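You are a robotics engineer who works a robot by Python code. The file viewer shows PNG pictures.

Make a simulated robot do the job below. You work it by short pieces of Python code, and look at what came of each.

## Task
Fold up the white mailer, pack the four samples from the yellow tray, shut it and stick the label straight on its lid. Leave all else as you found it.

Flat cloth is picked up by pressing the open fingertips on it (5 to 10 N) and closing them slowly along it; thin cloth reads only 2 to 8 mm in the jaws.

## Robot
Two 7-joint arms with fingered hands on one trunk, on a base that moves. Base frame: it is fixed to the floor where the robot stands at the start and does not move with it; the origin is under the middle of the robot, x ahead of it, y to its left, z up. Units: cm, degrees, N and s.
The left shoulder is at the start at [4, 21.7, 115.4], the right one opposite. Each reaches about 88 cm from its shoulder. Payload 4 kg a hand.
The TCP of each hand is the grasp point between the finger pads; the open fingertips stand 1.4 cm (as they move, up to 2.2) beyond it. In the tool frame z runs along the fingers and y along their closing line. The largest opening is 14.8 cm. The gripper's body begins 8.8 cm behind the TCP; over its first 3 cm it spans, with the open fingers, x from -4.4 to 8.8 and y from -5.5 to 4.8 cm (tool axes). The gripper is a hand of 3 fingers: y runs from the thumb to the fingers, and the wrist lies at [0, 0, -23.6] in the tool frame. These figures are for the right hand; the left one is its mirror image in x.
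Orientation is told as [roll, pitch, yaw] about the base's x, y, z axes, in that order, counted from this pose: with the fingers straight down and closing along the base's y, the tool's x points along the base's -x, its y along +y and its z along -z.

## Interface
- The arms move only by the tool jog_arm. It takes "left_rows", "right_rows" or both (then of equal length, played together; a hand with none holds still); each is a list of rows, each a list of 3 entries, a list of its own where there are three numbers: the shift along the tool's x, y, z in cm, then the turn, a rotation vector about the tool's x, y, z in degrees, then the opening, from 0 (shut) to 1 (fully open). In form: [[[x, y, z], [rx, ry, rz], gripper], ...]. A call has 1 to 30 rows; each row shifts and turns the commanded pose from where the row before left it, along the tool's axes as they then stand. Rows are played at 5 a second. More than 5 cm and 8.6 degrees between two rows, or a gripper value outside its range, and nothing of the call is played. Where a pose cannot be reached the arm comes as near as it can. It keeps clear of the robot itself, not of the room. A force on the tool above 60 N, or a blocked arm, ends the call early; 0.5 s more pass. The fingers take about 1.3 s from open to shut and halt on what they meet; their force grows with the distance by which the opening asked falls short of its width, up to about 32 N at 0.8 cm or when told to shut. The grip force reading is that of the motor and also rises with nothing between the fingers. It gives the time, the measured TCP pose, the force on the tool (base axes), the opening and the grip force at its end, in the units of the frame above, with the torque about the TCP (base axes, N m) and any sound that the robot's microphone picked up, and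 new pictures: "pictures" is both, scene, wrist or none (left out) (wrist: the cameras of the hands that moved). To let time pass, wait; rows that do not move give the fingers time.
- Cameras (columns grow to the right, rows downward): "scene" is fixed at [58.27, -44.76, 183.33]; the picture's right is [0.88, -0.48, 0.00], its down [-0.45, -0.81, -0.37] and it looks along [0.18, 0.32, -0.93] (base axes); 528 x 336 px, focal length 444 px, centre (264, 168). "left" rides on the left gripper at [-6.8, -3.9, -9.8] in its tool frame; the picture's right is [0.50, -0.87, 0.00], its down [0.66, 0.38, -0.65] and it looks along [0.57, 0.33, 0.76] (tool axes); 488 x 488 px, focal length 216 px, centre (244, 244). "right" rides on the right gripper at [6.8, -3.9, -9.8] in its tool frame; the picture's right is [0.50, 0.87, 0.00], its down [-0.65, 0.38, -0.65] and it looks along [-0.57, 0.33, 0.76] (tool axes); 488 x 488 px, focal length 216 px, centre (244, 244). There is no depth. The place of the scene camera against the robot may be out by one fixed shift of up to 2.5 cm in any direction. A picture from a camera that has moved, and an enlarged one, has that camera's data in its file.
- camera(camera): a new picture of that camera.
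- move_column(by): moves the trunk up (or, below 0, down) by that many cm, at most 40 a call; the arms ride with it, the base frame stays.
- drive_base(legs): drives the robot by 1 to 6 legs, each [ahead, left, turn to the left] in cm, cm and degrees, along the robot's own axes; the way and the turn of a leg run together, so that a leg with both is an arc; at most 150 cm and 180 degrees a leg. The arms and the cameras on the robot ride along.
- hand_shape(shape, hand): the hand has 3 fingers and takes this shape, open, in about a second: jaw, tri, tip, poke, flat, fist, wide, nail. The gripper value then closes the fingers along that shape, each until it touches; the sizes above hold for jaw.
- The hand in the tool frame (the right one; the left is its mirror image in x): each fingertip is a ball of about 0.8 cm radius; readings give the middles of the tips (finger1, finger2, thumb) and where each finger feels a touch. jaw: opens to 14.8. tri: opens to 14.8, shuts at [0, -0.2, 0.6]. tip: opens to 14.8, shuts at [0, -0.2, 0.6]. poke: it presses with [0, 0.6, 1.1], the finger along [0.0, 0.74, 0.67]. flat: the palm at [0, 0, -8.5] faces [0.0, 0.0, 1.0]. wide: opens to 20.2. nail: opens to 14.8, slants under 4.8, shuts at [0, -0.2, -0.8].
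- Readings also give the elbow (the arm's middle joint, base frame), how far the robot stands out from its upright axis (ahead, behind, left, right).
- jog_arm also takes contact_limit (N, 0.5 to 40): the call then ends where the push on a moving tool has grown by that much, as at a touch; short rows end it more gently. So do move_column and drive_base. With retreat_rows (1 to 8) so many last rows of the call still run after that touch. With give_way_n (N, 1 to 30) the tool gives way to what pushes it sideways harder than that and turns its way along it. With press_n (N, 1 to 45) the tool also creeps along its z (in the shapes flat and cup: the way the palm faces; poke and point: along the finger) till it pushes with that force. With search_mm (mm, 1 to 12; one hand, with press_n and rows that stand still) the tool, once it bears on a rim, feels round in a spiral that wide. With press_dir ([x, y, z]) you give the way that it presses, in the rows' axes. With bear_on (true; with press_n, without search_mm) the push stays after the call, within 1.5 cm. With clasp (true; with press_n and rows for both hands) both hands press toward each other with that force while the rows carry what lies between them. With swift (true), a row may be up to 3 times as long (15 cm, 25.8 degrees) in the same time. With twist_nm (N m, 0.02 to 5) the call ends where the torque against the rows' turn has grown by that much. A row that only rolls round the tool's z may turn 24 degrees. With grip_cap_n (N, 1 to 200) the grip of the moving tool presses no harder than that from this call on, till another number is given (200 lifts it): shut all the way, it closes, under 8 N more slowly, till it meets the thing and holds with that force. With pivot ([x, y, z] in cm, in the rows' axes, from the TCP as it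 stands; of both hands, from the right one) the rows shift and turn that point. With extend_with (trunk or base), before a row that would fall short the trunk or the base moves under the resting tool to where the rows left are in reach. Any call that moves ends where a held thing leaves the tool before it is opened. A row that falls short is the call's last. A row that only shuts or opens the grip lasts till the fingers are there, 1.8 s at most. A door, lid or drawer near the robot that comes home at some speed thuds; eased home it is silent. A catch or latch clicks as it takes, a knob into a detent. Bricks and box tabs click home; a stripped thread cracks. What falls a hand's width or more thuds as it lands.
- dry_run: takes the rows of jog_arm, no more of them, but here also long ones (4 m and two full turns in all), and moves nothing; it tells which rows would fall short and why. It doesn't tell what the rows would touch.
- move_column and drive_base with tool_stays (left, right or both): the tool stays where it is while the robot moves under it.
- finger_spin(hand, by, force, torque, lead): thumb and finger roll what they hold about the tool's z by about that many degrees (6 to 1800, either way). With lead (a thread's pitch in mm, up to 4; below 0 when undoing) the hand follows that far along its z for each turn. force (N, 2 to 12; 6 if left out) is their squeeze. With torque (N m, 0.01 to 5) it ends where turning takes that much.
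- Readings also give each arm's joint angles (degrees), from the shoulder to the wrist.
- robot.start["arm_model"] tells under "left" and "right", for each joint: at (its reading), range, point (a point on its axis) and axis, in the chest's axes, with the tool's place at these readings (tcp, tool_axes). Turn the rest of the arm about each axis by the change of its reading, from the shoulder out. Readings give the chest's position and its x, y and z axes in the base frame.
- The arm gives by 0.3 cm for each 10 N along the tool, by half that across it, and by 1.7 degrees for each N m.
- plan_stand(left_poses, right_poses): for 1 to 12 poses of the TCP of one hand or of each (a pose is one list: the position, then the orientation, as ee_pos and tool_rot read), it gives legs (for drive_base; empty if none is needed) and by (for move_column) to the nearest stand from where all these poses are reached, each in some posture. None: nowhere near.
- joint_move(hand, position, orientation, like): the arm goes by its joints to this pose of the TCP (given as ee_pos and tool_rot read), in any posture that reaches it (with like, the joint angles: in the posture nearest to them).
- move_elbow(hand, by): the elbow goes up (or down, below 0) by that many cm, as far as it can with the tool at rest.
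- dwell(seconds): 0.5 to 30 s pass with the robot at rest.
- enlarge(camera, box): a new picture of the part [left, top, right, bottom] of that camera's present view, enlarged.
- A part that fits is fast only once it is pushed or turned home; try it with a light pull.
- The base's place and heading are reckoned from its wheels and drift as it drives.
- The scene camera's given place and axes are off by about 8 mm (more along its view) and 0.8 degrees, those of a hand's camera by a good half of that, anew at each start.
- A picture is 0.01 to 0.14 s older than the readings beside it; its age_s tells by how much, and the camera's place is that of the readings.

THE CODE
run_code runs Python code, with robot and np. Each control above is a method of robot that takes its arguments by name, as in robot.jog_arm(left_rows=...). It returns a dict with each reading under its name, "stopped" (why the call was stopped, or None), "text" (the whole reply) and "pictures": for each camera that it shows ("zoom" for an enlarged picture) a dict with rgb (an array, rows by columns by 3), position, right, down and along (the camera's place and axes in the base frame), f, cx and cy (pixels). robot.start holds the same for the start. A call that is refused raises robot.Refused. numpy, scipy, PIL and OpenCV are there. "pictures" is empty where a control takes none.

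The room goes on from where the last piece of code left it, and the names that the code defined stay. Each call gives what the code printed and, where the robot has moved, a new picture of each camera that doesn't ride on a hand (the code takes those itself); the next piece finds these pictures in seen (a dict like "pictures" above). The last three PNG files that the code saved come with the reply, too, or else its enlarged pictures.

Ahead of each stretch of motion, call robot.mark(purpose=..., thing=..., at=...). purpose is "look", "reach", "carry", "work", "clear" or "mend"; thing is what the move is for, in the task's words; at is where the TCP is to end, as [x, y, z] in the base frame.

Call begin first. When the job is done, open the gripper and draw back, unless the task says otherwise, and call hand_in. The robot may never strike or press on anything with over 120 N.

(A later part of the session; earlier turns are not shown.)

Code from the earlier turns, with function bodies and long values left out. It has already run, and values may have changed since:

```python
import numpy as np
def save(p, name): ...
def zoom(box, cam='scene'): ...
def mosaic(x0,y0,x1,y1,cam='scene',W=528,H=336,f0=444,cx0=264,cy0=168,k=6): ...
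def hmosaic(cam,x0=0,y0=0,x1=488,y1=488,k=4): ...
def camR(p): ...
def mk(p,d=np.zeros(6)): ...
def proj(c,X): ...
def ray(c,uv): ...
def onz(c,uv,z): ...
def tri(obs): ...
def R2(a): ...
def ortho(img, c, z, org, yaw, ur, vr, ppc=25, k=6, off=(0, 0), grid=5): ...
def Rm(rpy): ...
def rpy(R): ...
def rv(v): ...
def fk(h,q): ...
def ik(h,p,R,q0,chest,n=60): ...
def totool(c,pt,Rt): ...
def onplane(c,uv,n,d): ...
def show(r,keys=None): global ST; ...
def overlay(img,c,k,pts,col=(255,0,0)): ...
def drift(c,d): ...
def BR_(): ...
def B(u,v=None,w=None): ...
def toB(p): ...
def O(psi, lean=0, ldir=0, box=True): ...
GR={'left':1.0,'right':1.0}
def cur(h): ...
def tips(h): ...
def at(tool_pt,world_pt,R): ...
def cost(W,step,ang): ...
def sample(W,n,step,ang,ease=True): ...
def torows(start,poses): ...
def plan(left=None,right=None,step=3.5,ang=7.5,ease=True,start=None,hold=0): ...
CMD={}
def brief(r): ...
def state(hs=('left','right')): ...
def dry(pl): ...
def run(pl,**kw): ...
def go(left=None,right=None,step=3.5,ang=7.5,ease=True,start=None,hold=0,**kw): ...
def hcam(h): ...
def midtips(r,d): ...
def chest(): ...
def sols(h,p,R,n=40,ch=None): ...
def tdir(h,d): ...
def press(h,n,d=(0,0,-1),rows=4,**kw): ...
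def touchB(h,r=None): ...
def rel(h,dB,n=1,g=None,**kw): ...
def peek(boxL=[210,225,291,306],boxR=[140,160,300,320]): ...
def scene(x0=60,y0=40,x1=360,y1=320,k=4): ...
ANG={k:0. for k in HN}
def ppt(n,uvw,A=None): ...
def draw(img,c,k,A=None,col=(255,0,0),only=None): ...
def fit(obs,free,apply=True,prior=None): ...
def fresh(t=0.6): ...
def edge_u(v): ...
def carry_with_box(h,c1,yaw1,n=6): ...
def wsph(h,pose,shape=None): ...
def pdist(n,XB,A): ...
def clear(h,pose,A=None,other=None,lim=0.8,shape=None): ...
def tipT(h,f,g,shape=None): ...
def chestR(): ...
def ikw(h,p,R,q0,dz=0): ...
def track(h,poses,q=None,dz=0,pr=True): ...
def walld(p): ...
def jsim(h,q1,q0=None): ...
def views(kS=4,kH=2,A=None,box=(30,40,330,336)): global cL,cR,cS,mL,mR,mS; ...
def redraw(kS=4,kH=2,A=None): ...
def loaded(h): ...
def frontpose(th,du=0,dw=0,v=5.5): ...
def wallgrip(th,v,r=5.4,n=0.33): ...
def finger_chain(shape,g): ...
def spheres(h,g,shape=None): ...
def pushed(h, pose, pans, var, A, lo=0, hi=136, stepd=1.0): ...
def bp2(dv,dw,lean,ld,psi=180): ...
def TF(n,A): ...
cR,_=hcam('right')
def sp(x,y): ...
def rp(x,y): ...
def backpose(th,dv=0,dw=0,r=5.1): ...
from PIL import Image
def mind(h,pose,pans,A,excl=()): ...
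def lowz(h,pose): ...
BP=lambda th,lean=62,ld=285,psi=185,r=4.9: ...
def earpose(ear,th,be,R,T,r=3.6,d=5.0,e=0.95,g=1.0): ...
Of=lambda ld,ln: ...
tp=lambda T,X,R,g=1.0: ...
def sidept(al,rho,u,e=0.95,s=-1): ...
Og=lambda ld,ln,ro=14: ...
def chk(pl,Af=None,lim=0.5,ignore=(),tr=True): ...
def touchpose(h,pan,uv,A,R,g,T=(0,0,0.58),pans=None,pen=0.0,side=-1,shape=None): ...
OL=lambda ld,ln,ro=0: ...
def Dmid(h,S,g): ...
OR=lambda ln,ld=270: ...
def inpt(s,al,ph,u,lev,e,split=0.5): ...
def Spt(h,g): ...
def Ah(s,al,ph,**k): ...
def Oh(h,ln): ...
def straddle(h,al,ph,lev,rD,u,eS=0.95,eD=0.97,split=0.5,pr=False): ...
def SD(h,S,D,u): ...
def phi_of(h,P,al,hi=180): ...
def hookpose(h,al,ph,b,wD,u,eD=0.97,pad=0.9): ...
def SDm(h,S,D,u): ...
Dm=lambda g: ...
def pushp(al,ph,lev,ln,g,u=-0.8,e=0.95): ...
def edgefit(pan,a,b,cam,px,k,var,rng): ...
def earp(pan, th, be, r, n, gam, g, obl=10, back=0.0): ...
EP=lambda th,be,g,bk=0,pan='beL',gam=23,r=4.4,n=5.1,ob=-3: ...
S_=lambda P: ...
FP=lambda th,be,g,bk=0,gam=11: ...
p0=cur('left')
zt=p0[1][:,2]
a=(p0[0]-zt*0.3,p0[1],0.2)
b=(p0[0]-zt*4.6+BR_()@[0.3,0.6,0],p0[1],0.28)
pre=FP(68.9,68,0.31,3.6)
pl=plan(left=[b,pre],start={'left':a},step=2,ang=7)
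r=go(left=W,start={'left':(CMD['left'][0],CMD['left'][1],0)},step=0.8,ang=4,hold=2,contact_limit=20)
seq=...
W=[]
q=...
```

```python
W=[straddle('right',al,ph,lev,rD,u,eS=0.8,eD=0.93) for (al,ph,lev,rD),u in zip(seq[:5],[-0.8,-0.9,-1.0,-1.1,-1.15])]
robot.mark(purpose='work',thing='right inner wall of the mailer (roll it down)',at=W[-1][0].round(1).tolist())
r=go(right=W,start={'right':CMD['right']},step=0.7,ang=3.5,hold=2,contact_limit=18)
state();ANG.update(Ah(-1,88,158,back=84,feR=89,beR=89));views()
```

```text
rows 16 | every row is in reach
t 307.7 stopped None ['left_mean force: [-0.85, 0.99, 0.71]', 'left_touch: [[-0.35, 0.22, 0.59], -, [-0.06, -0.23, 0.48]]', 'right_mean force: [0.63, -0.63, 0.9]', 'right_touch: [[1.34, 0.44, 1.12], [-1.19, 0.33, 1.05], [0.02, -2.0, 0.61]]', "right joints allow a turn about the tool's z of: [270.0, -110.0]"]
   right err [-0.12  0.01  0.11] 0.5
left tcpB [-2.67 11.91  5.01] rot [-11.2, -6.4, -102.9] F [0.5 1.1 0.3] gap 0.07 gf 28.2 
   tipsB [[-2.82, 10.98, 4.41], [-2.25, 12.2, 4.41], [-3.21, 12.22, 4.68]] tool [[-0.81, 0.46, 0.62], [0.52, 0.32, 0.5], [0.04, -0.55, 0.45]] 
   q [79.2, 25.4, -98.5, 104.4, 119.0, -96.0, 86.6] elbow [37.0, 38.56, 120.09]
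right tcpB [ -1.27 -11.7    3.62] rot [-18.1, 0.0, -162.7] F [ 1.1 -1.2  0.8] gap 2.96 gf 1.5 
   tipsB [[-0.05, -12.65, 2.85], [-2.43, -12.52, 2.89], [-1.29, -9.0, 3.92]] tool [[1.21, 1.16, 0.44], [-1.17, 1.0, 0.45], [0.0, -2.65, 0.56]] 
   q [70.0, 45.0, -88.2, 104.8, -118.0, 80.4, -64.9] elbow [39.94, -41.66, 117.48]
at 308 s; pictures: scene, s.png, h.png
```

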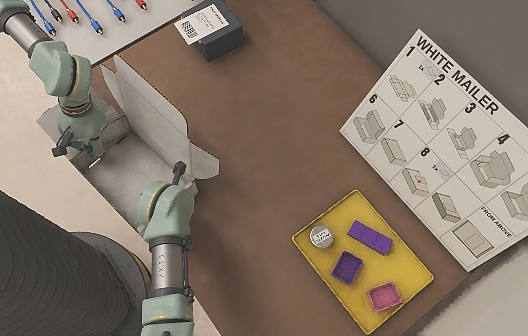

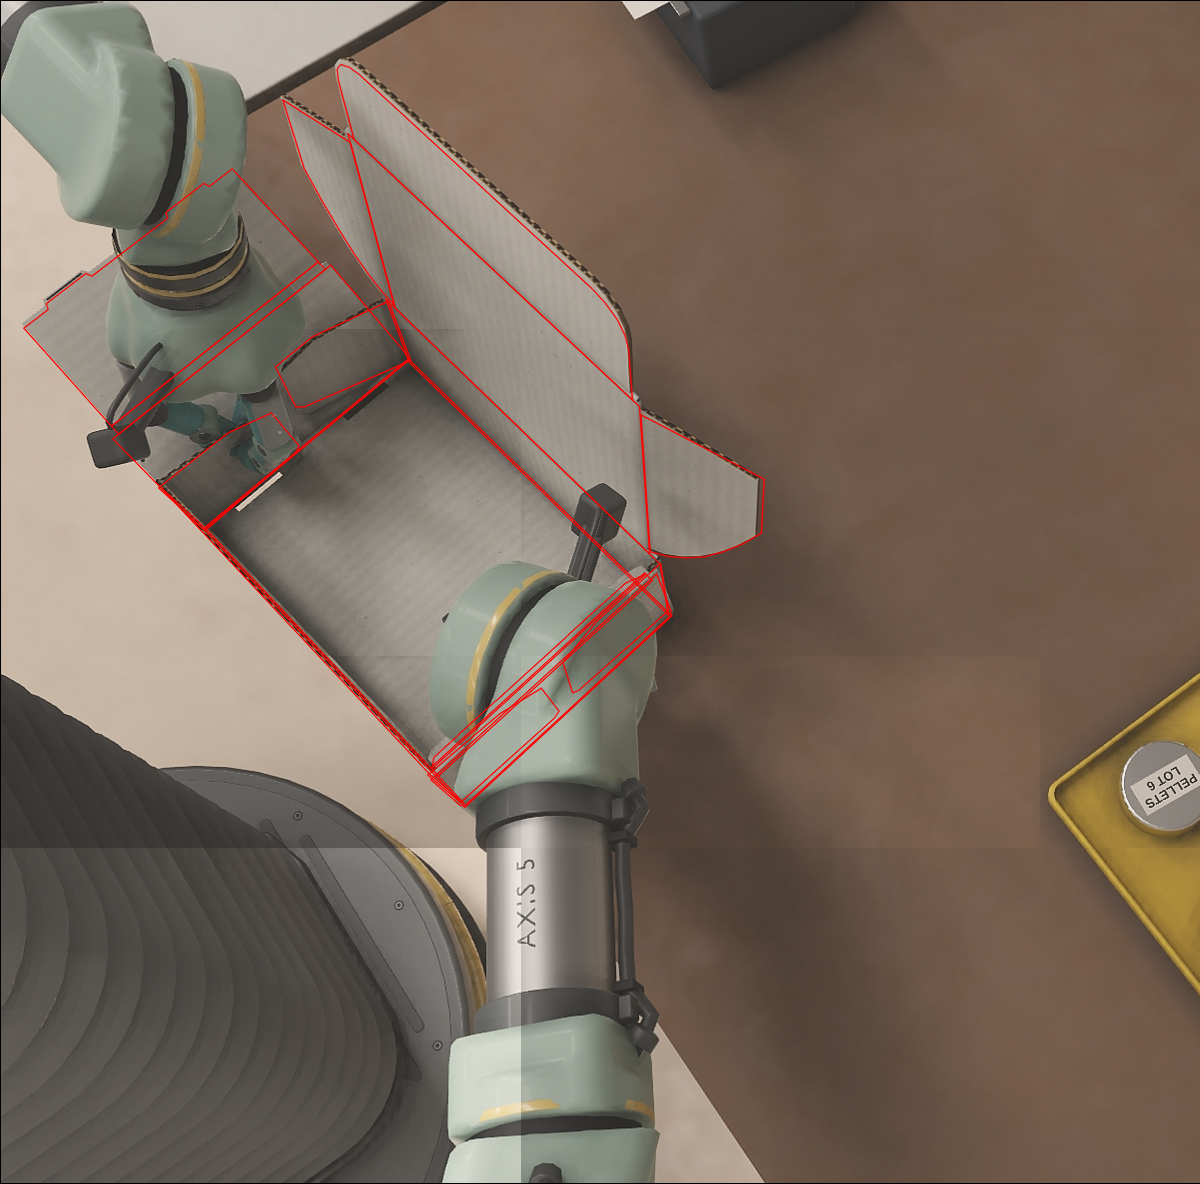

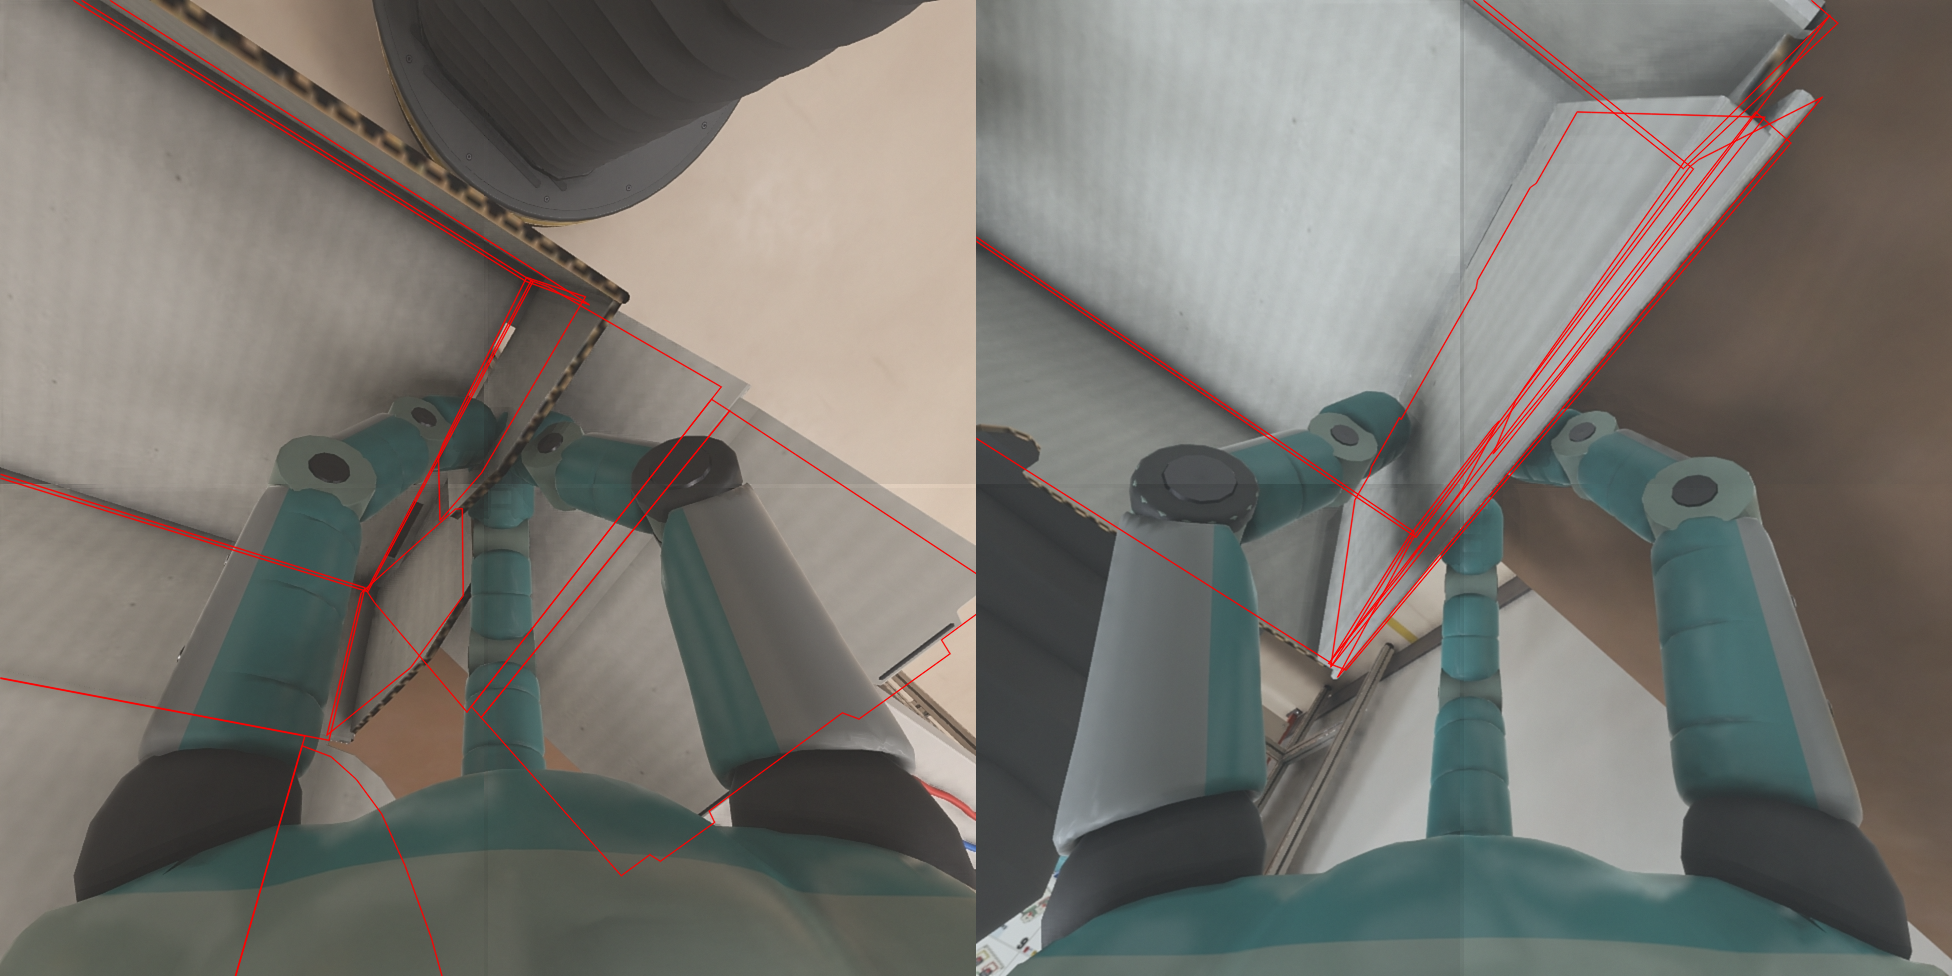

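```python
W=[straddle('right',89,170,4.8,2.4,-1.15,eS=0.8,eD=0.93,pr=True),straddle('right',90,180,4.9,2.3,-1.15,eS=0.7,eD=0.9,pr=True)]
robot.mark(purpose='work',thing='right inner wall of the mailer (press it home)',at=W[-1][0].round(1).tolist())
r=go(right=W,start={'right':CMD['right']},step=0.25,ang=2,hold=3,grip_cap_n=28)
print(r['text'][-600:])
state();ANG.update(Ah(-1,90,176,back=85,feR=90,beR=90));views()
```

```text
S [-1.1 -9.7  3.1] D [ -1.2 -12.7   2.3] lean 16 g 0.18 S [ -1.2 -10.4   2.8] D [ -1.2 -12.6   2.2] lean 14 g 0.10 rows 8 | every row is in reach
t 309.9 stopped None ['left_mean force: [-0.39, 0.54, 0.56]', 'left_touch: [[-0.47, 0.29, 0.69], -, [-0.09, -0.19, 0.53]]', 'right_mean force: [0.13, 0.32, 7.97]', 'right_touch: [-, -, [-0.05, -1.74, 0.38]]', "right joints allow a turn about the tool's z of: [260.0, -120.0]"]
   right err [-0.13  0.24  0.31] 0.5
ght_finger_gap: 2.81
right_grasp_force: 28.2
right_shape: jaw
right_fingertips: [[0.43, 0.83, 0.13], [-0.47, 0.77, 0.08], [0.04, -2.26, 0.47]]
right_touch: [-, -, [-0.05, -1.74, 0.38]]
right_joint angles: [71.7, 43.4, -90.4, 105.5, -121.8, 82.9, -62.4]
right_elbow: [41.27, -40.81, 117.85]
right joints allow a turn about the tool's z of: [260.0, -120.0]
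trunk travel left (down, up): [-43.9, 6.6]
robot x, y, heading: [4.49, -0.78, 7.6]
stands out: [54.6, 27.6, 40.9, 51.1]
chest position: [4.8, -0.6, 126.89]
chest axes: [[0.9917, 0.1289, -0.0039], [-0.1289, 0.9917, 0.0001], [0.0038, 0.0004, 1.0]]
left tcpB [-2.69 11.94  5.01] rot [-11.2, -6.5, -102.9] F [-0.7 -0.2  0.2] gap 0.07 gf 28.3 
   tipsB [[-2.84, 11.0, 4.41], [-2.27, 12.22, 4.41], [-3.23, 12.25, 4.68]] tool [[-0.81, 0.46, 0.62], [0.52, 0.32, 0.5], [0.04, -0.55, 0.45]] 
   q [79.2, 25.4, -98.5, 104.2, 119.0, -96.0, 86.6] elbow [37.0, 38.56, 120.09]
right tcpB [ -1.28 -11.78   3.25] rot [-13.9, 0.1, -162.7] F [1.1 0.8 8.1] gap 2.81 gf 28.2 
   tipsB [[-0.85, -12.55, 2.93], [-1.75, -12.51, 2.99], [-1.26, -9.47, 3.34]] tool [[0.43, 0.83, 0.13], [-0.47, 0.77, 0.08], [0.04, -2.26, 0.47]] 
   q [71.7, 43.4, -90.4, 105.5, -121.8, 82.9, -62.4] elbow [41.27, -40.81, 117.85]
at 310 s; pictures: scene, s.png, h.png
```

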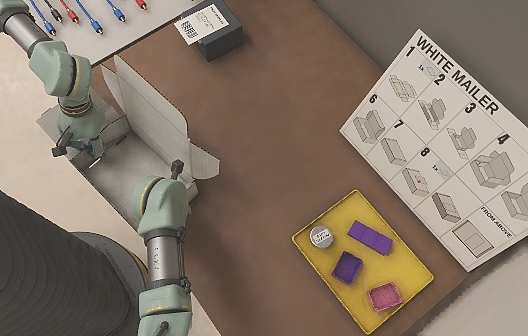

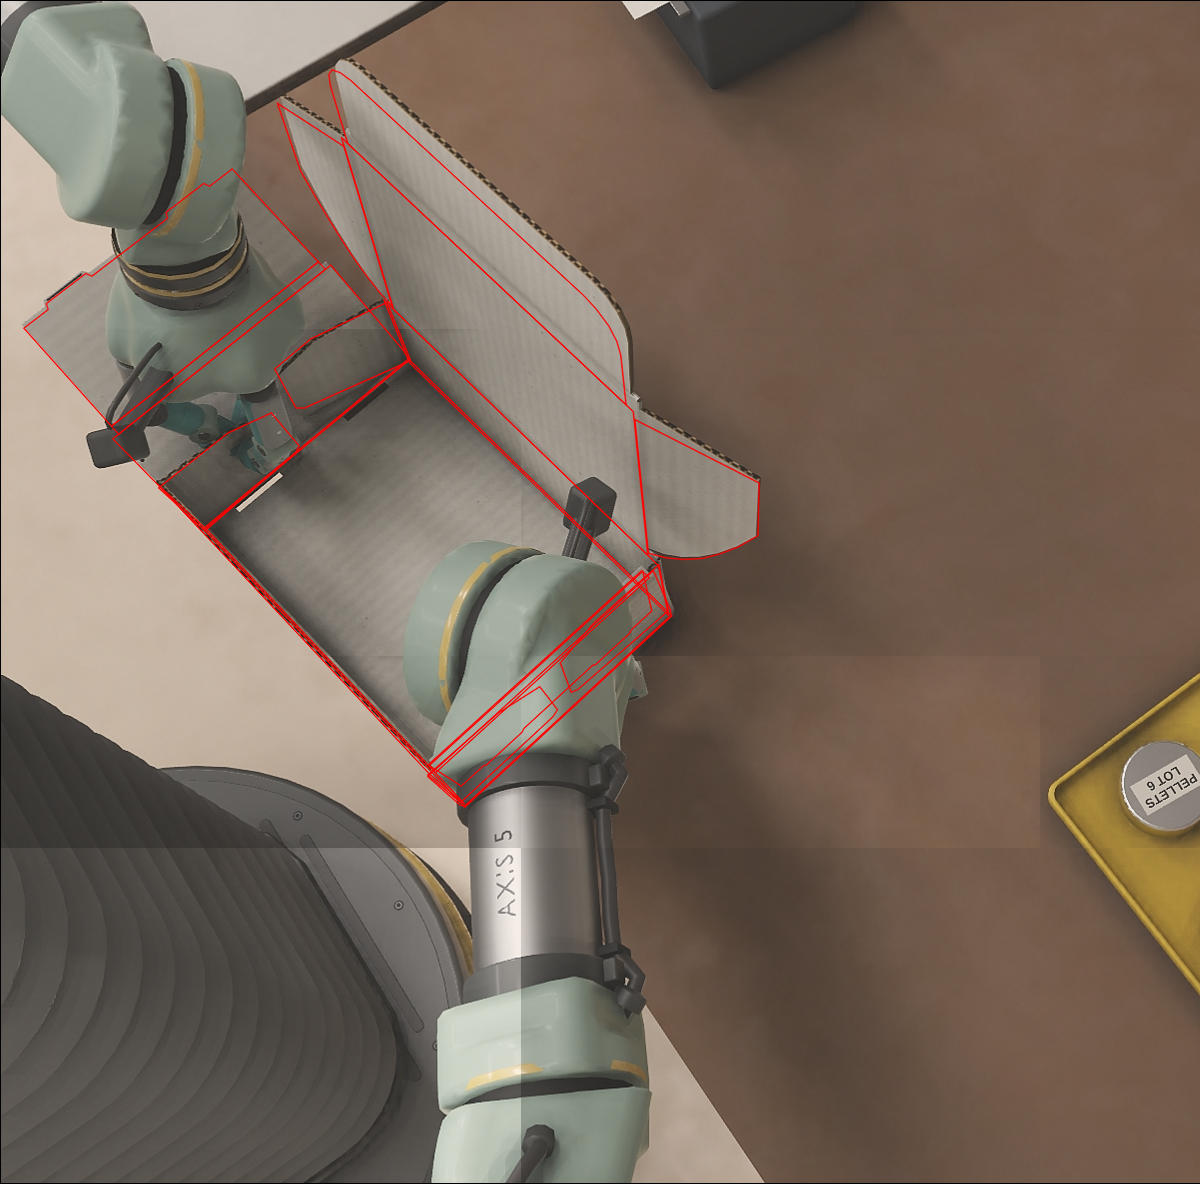

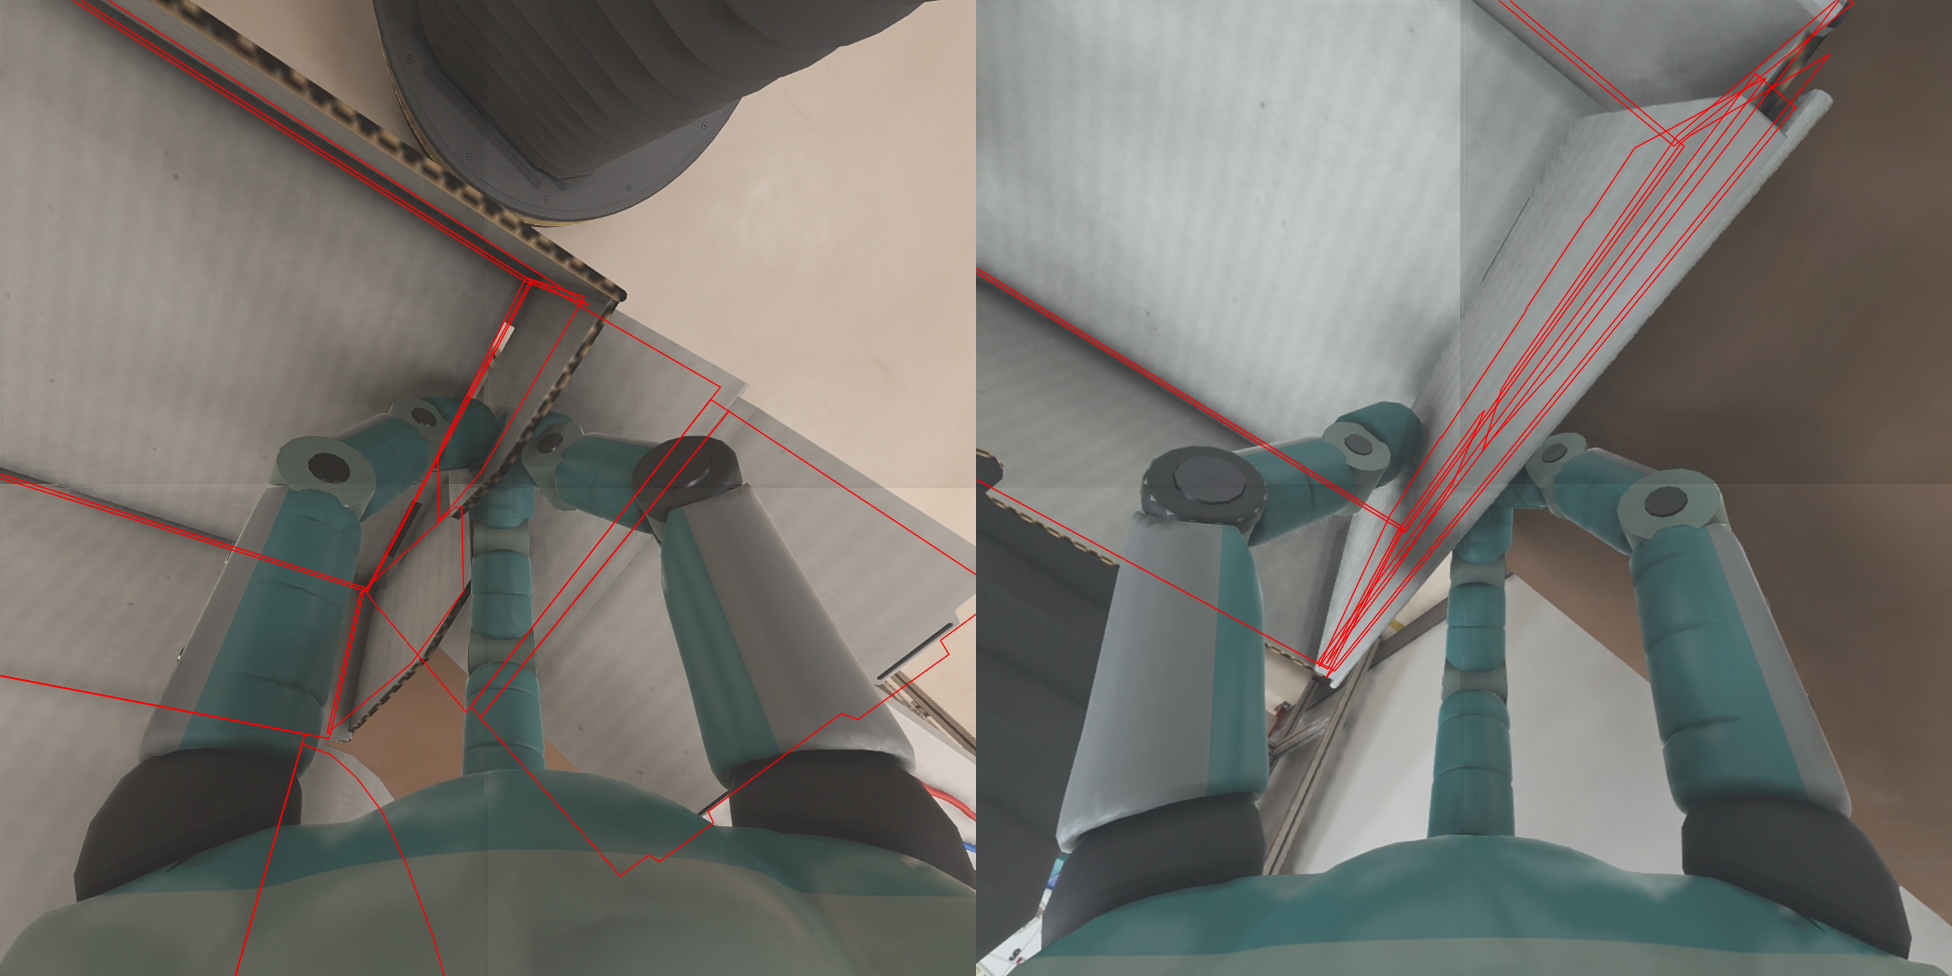

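```python
m=hmosaic('right',200,0,488,260,k=5);c3=dict(cR,cx=cR['cx']-200)
Image.fromarray(m).save('a.png')
m2=hmosaic('right',120,200,300,380,k=6);Image.fromarray(m2).save('b.png')
```

```text
at 310 s; pictures: a.png, b.png
```

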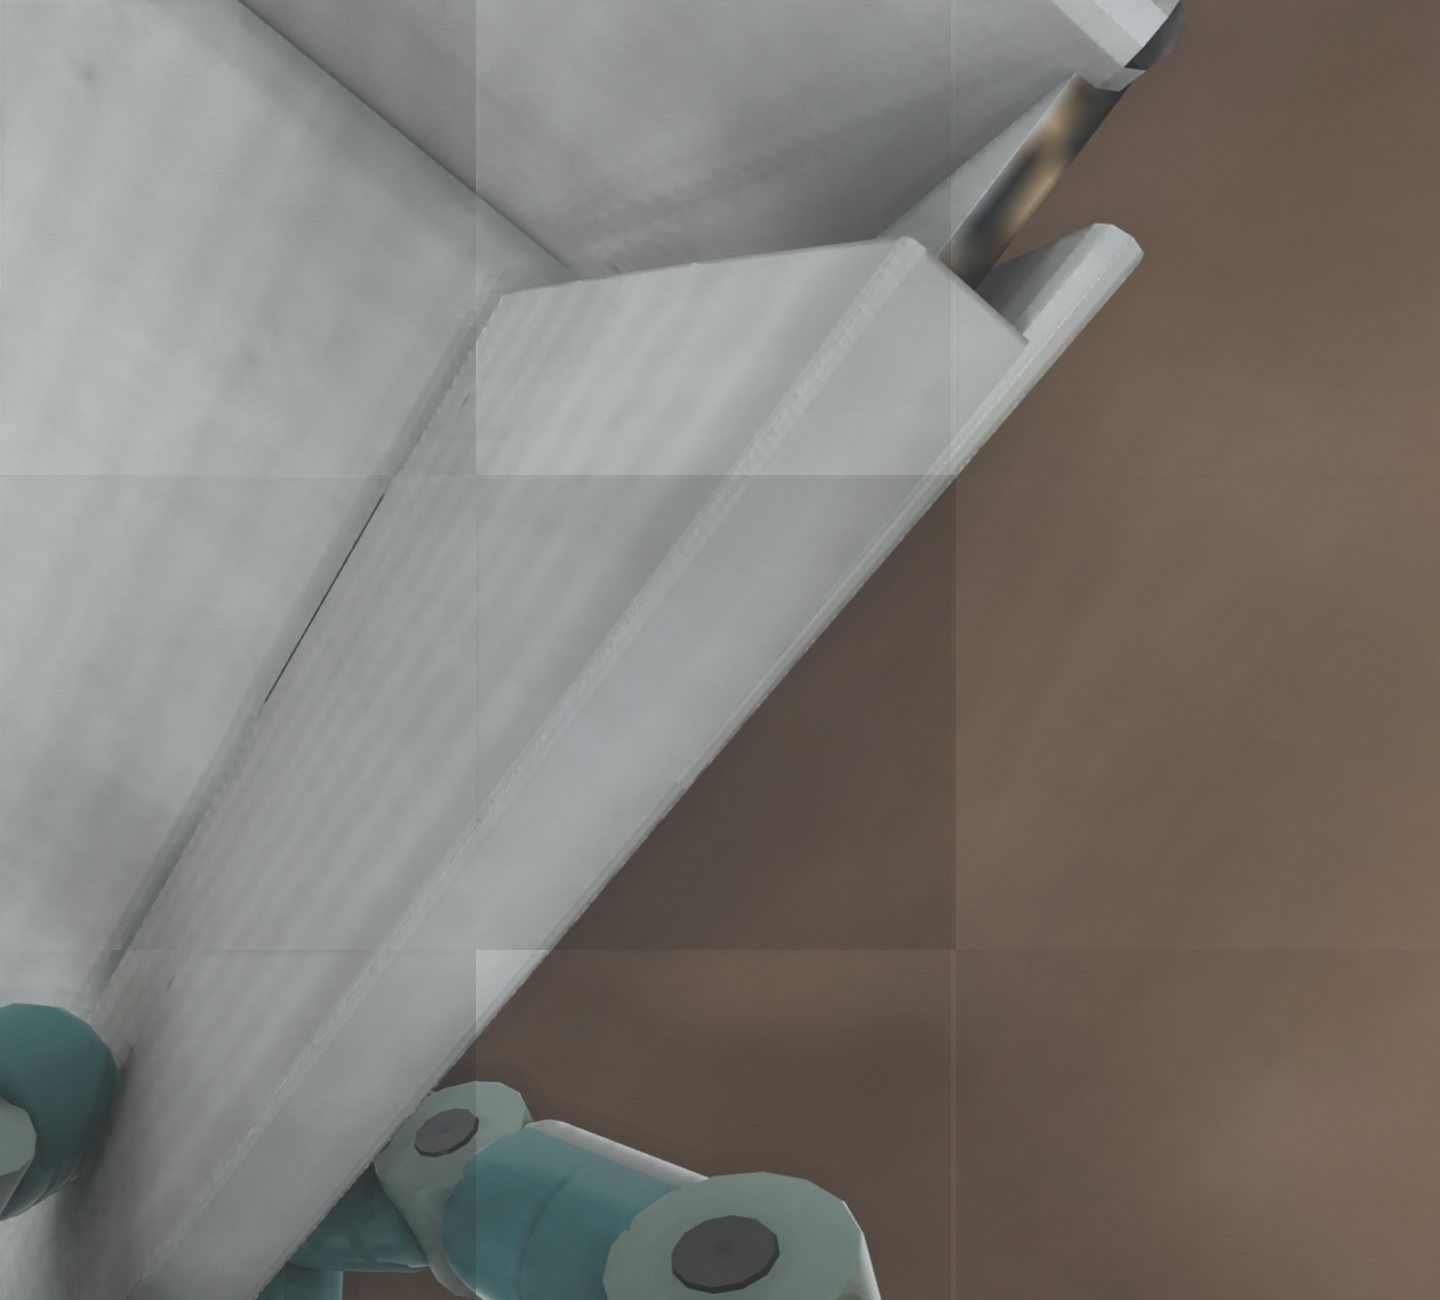

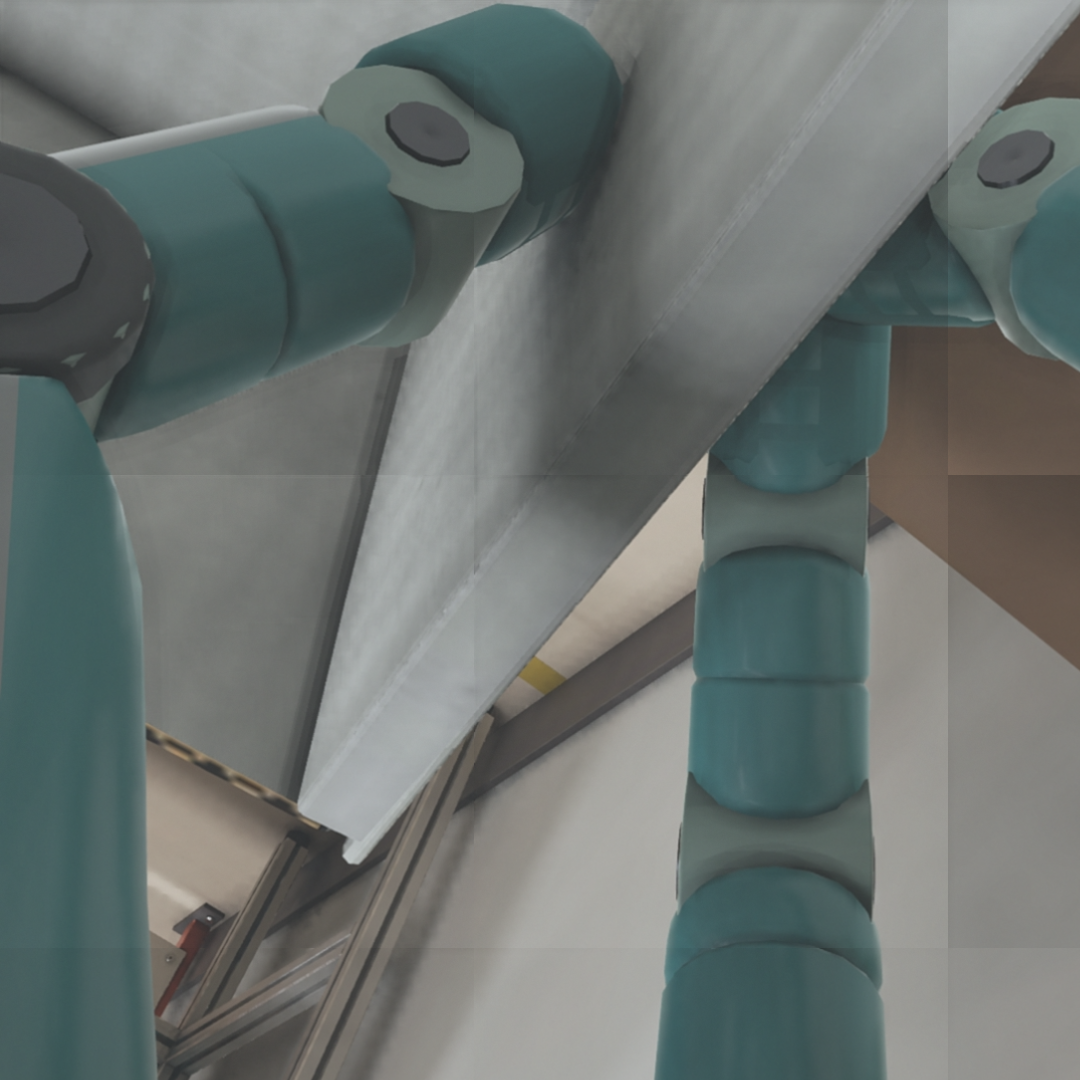

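```python
def onB(c,px,k,axis,val):
    d=ray(c,np.array(px)/k) if 'ray' in globals() else None
    o=toB(c['pos']);d=np.array(d)@BR_();t=(val-o[axis])/d[axis];return o+d*t
try:
    for nm,px,ax,val in [('barb1',(384,494),2,0.15),('barb2',(266,701),2,0.15),('barb1u',(384,494),0,5.15),('in corner',(503,294),0,7.03),('in corner w',(503,294),2,0.4),('strip in',(908,238),0,7.33),('strip out',(1028,341),0,7.35),('out top',(1120,226),0,7.75),('hinge',(240,0),2,0),('hinge',(575,275),2,0),('ear top in',(1075,75),0,8.25),('ear top out',(1130,90),0,8.25),('ear2',(940,258),0,7.3),('ear2o',(978,288),0,7.3)]:
        print(nm,onB(c3,px,5,ax,val).round(2))
except Exception as e:print(e)
print(toB(cR['pos']))
```

```text
barb1 [ 4.95 -9.18  0.15]
barb2 [ 2.61 -9.2   0.15]
barb1u [ 5.15 -9.63  6.  ]
in corner [ 7.03 -9.05 -2.05]
in corner w [ 6.78 -9.23  0.4 ]
strip in [  7.33 -11.22   6.19]
strip out [  7.35 -12.03   6.14]
out top [  7.75 -11.95   6.42]
hinge [ 7.25 -5.91  0.  ]
hinge [ 7.26 -9.69  0.  ]
ear top in [  8.25 -11.47   5.65]
ear top out [  8.25 -11.69   5.89]
ear2 [  7.3  -11.37   6.39]
ear2o [  7.3  -11.6    6.43]
[  5.42310907 -10.22766841  13.82231935]
at 310 s; pictures: none, as the robot has not moved
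```

```python
Pa=SDm('right',(-9.05,3.2),(-12.65,2.6),-1.25)
Pb=SDm('right',(-8.65,1.65),(-12.65,1.15),-1.3)
Pc=(B(-1.3,-11.75,1.95),OR(10),0.0)
for P in (Pa,Pb,Pc):print(toB(P[0]).round(2),round(P[2],2),clear('right',P,Ah(-1,88,166,back=84),cur('left'),lim=0.6))
r=go(right=[Pa,Pb],start={'right':CMD['right']},step=0.5,ang=3,hold=1);assert not r['stopped']
state(('right',))
r=go(right=[Pc],step=0.15,ang=2,hold=4,grip_cap_n=200)
print(r['text'][-900:])
state();views()
```

```text
[ -1.25 -11.56   3.37] 0.23 f22~feR 0.1o, f12~beR 0.1o, f12~outR -0.1o, th2~inR 0.1o
[ -1.3  -11.4    1.89] 0.26 f12~base 0.6i, f22~feR 0.2o, f12~beR 0.1o, f12~outR -0.1o, th2~inR 0.1o, f12~table 0.5
[ -1.3  -11.75   1.95] 0.0 f12~base 0.4i, f12~feR -0.5o, f12~beR 0.2o, f12~outR -0.8o, th2~inR -1.0i
rows 8 | every row is in reach
t 312.1 stopped None ['left_touch: [[-0.35, 0.32, 0.57], -, -]', 'right_touch: [[2.37, 0.67, 0.73], [-2.28, 0.65, 0.71], [-0.01, -2.01, 0.72]]', "right joints allow a turn about the tool's z of: [260.0, -130.0]"]
   right err [-0.19  0.12  0.06] 0.3
right tcpB [ -1.49 -11.29   1.95] rot [-6.8, 0.0, -163.1] F [-0.1  0.7  1.9] gap 3.85 gf 0.0 
   tipsB [[0.89, -12.61, 1.2], [-3.83, -12.61, 1.2], [-1.47, -8.45, 1.68]] tool [[2.38, 1.4, 0.59], [-2.34, 1.4, 0.59], [0.02, -2.78, 0.61]] 
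   q [73.3, 39.3, -94.8, 106.2, -128.9, 87.0, -56.8] elbow [42.44, -38.69, 118.34]
rows 9 | every row is in reach
t 314.0 stopped None ['left_mean force: [-0.36, 0.31, 0.98]', 'left_touch: [[-0.37, 0.24, 0.63], -, -]', 'right_mean force: [0.08, -0.4, -0.16]', 'right_touch: [-, -, [0.0, -0.95, 0.32]]', "right joints allow a turn about the tool's z of: [260.0, -120.0]"]
   right err [-0.02  0.02 -0.06] 0.4
0.24, 0.63], -, -]
left_joint angles: [79.3, 25.4, -98.5, 104.3, 119.0, -95.9, 86.7]
left_elbow: [37.0, 38.56, 120.09]
right_ee_pos: [51.46, -10.52, 88.23]
right_tool_rot: [-9.7, 0.2, -163.0]
right_ft_force: [0.5, -0.4, -0.3]
right_mean force: [0.08, -0.4, -0.16]
right_torque: [-0.2, -0.04, 0.0]
right_finger_gap: 2.35
right_grasp_force: 31.5
right_shape: jaw
right_fingertips: [[0.52, 0.62, -0.12], [-0.49, 0.61, -0.11], [-0.03, -1.58, 0.25]]
right_touch: [-, -, [0.0, -0.95, 0.32]]
right_joint angles: [72.1, 41.1, -93.2, 105.6, -126.6, 84.5, -58.9]
right_elbow: [42.03, -40.0, 117.85]
right joints allow a turn about the tool's z of: [260.0, -120.0]
trunk travel left (down, up): [-43.9, 6.6]
robot x, y, heading: [4.49, -0.78, 7.6]
stands out: [54.4, 27.6, 40.9, 50.1]
chest position: [5.0, -0.71, 126.91]
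chest axes: [[0.9917, 0.1288, -0.0047], [-0.1288, 0.9917, 0.0005], [0.0047, 0.0001, 1.0]]
left tcpB [-2.7  11.91  4.97] rot [-11.2, -6.5, -102.8] F [0.  0.5 0.8] gap 0.07 gf 28.0 
   tipsB [[-2.85, 10.98, 4.37], [-2.28, 12.19, 4.37], [-3.24, 12.22, 4.64]] tool [[-0.81, 0.46, 0.62], [0.52, 0.32, 0.5], [0.04, -0.55, 0.45]] 
   q [79.3, 25.4, -98.5, 104.3, 119.0, -95.9, 86.7] elbow [37.0, 38.56, 120.09]
right tcpB [ -1.32 -11.73   1.89] rot [-9.7, 0.2, -163.0] F [ 0.4 -0.5 -0.3] gap 2.35 gf 31.5 
   tipsB [[-0.8, -12.36, 1.91], [-1.81, -12.35, 1.9], [-1.35, -10.13, 1.91]] tool [[0.52, 0.62, -0.12], [-0.49, 0.61, -0.11], [-0.03, -1.58, 0.25]] 
   q [72.1, 41.1, -93.2, 105.6, -126.6, 84.5, -58.9] elbow [42.03, -40.0, 117.85]
at 314 s; pictures: scene, s.png, h.png
```

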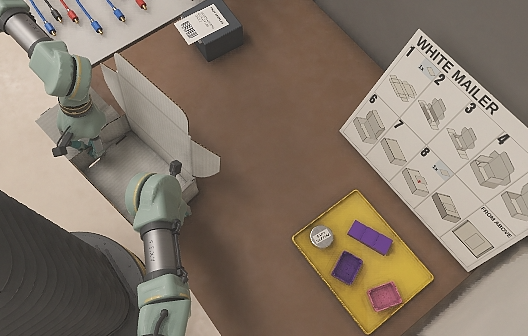

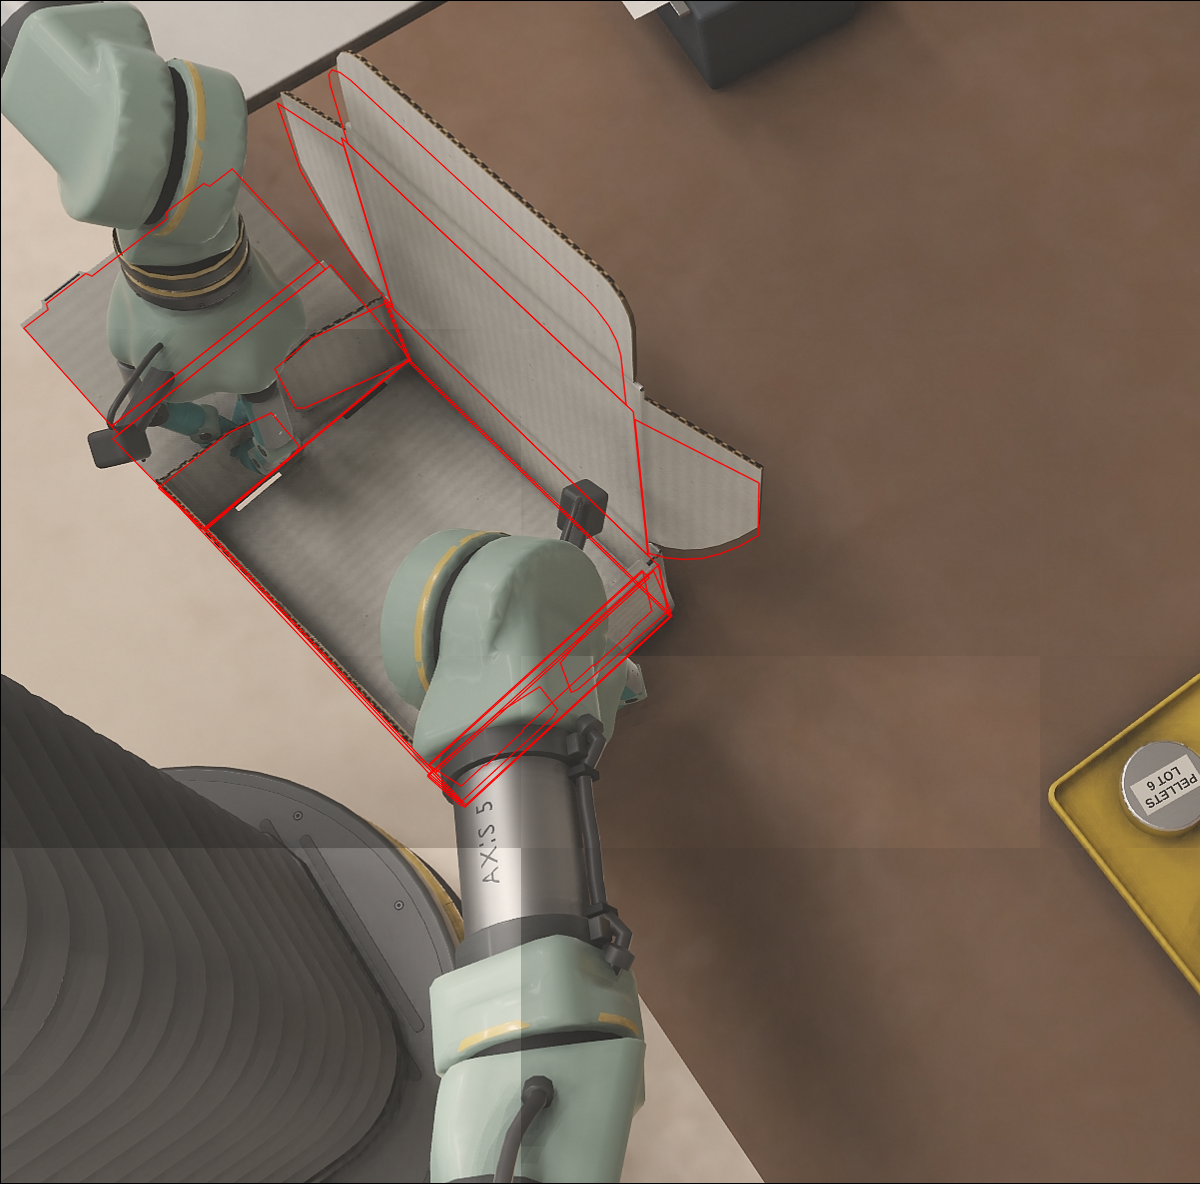

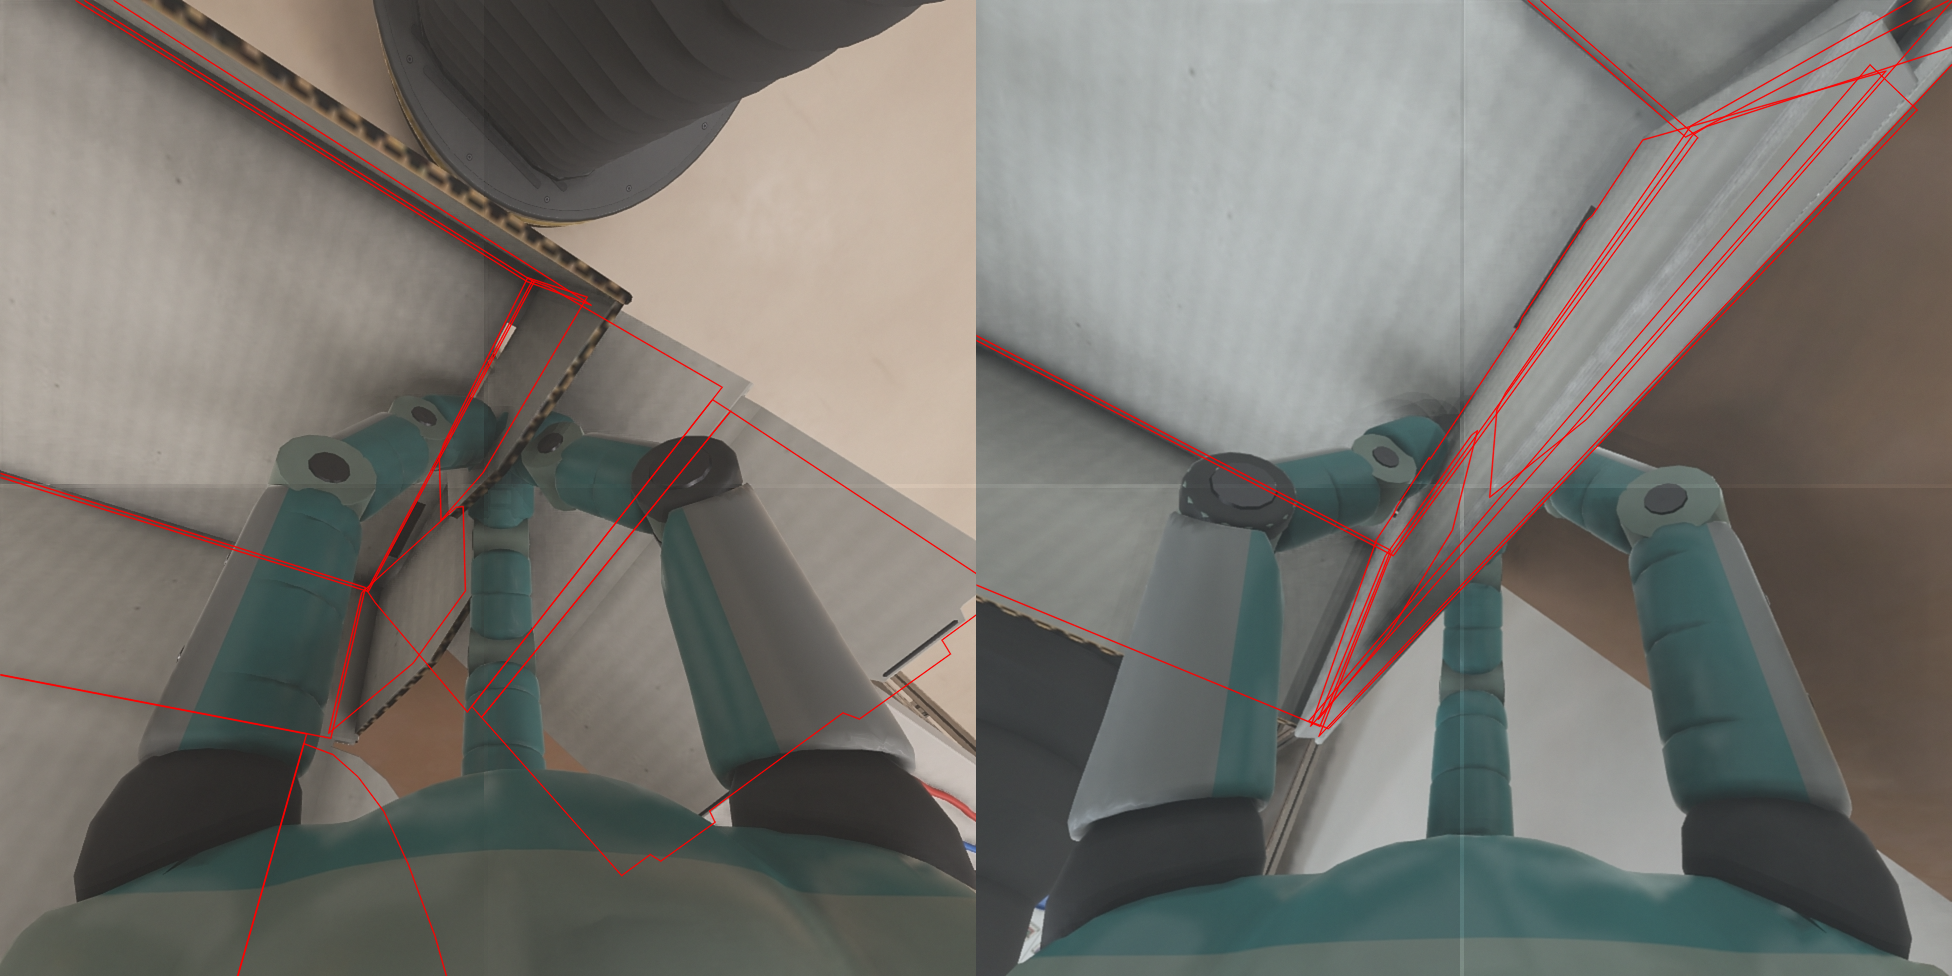

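```python
Pd=(B(-1.3,-11.75,0.85),OR(4),0.0)
robot.mark(purpose='work',thing='right inner wall of the mailer (press the tabs into their slots)',at=Pd[0].round(1).tolist())
r=go(right=[Pd],start={'right':CMD['right']},step=0.2,ang=1.5,hold=2,contact_limit=25)
print([l for l in r['text'].split('\n') if 'sound' in l or 'click' in l or 'heard' in l], [k for k in r if 'sound' in k])
state();ANG.update(Ah(-1,90,180,back=84));views()
```

```text
rows 10 | every row is in reach
t 316.2 stopped None ['left_mean force: [0.98, -0.14, -0.02]', 'left_touch: [[-0.43, 0.36, 0.68], -, -]', 'right_mean force: [-3.48, -3.23, 18.07]', 'right_touch: [-, -, [-0.1, -0.92, 0.24]]', "right joints allow a turn about the tool's z of: [250.0, -130.0]"]
   right err [0.03 0.08 0.84] 0.5
[] []
left tcpB [-2.77 11.93  5.  ] rot [-11.1, -6.4, -102.8] F [ 0.7  0.7 -0.7] gap 0.06 gf 28.2 
   tipsB [[-2.92, 11.0, 4.4], [-2.36, 12.22, 4.4], [-3.32, 12.24, 4.67]] tool [[-0.81, 0.46, 0.62], [0.52, 0.32, 0.5], [0.04, -0.55, 0.45]] 
   q [79.1, 25.3, -98.4, 104.0, 119.1, -96.0, 86.4] elbow [37.05, 38.31, 119.97]
right tcpB [ -1.27 -11.67   1.69] rot [-4.0, 0.2, -162.6] F [-4.8 -2.4 17.6] gap 2.35 gf 31.9 
   tipsB [[-0.74, -12.29, 1.77], [-1.75, -12.29, 1.76], [-1.29, -10.34, 1.44]] tool [[0.52, 0.62, -0.12], [-0.49, 0.61, -0.11], [-0.01, -1.3, 0.35]] 
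   q [74.3, 37.9, -96.4, 105.3, -130.6, 88.5, -56.6] elbow [42.74, -37.85, 118.45]
at 316 s; pictures: scene, s.png, h.png
```

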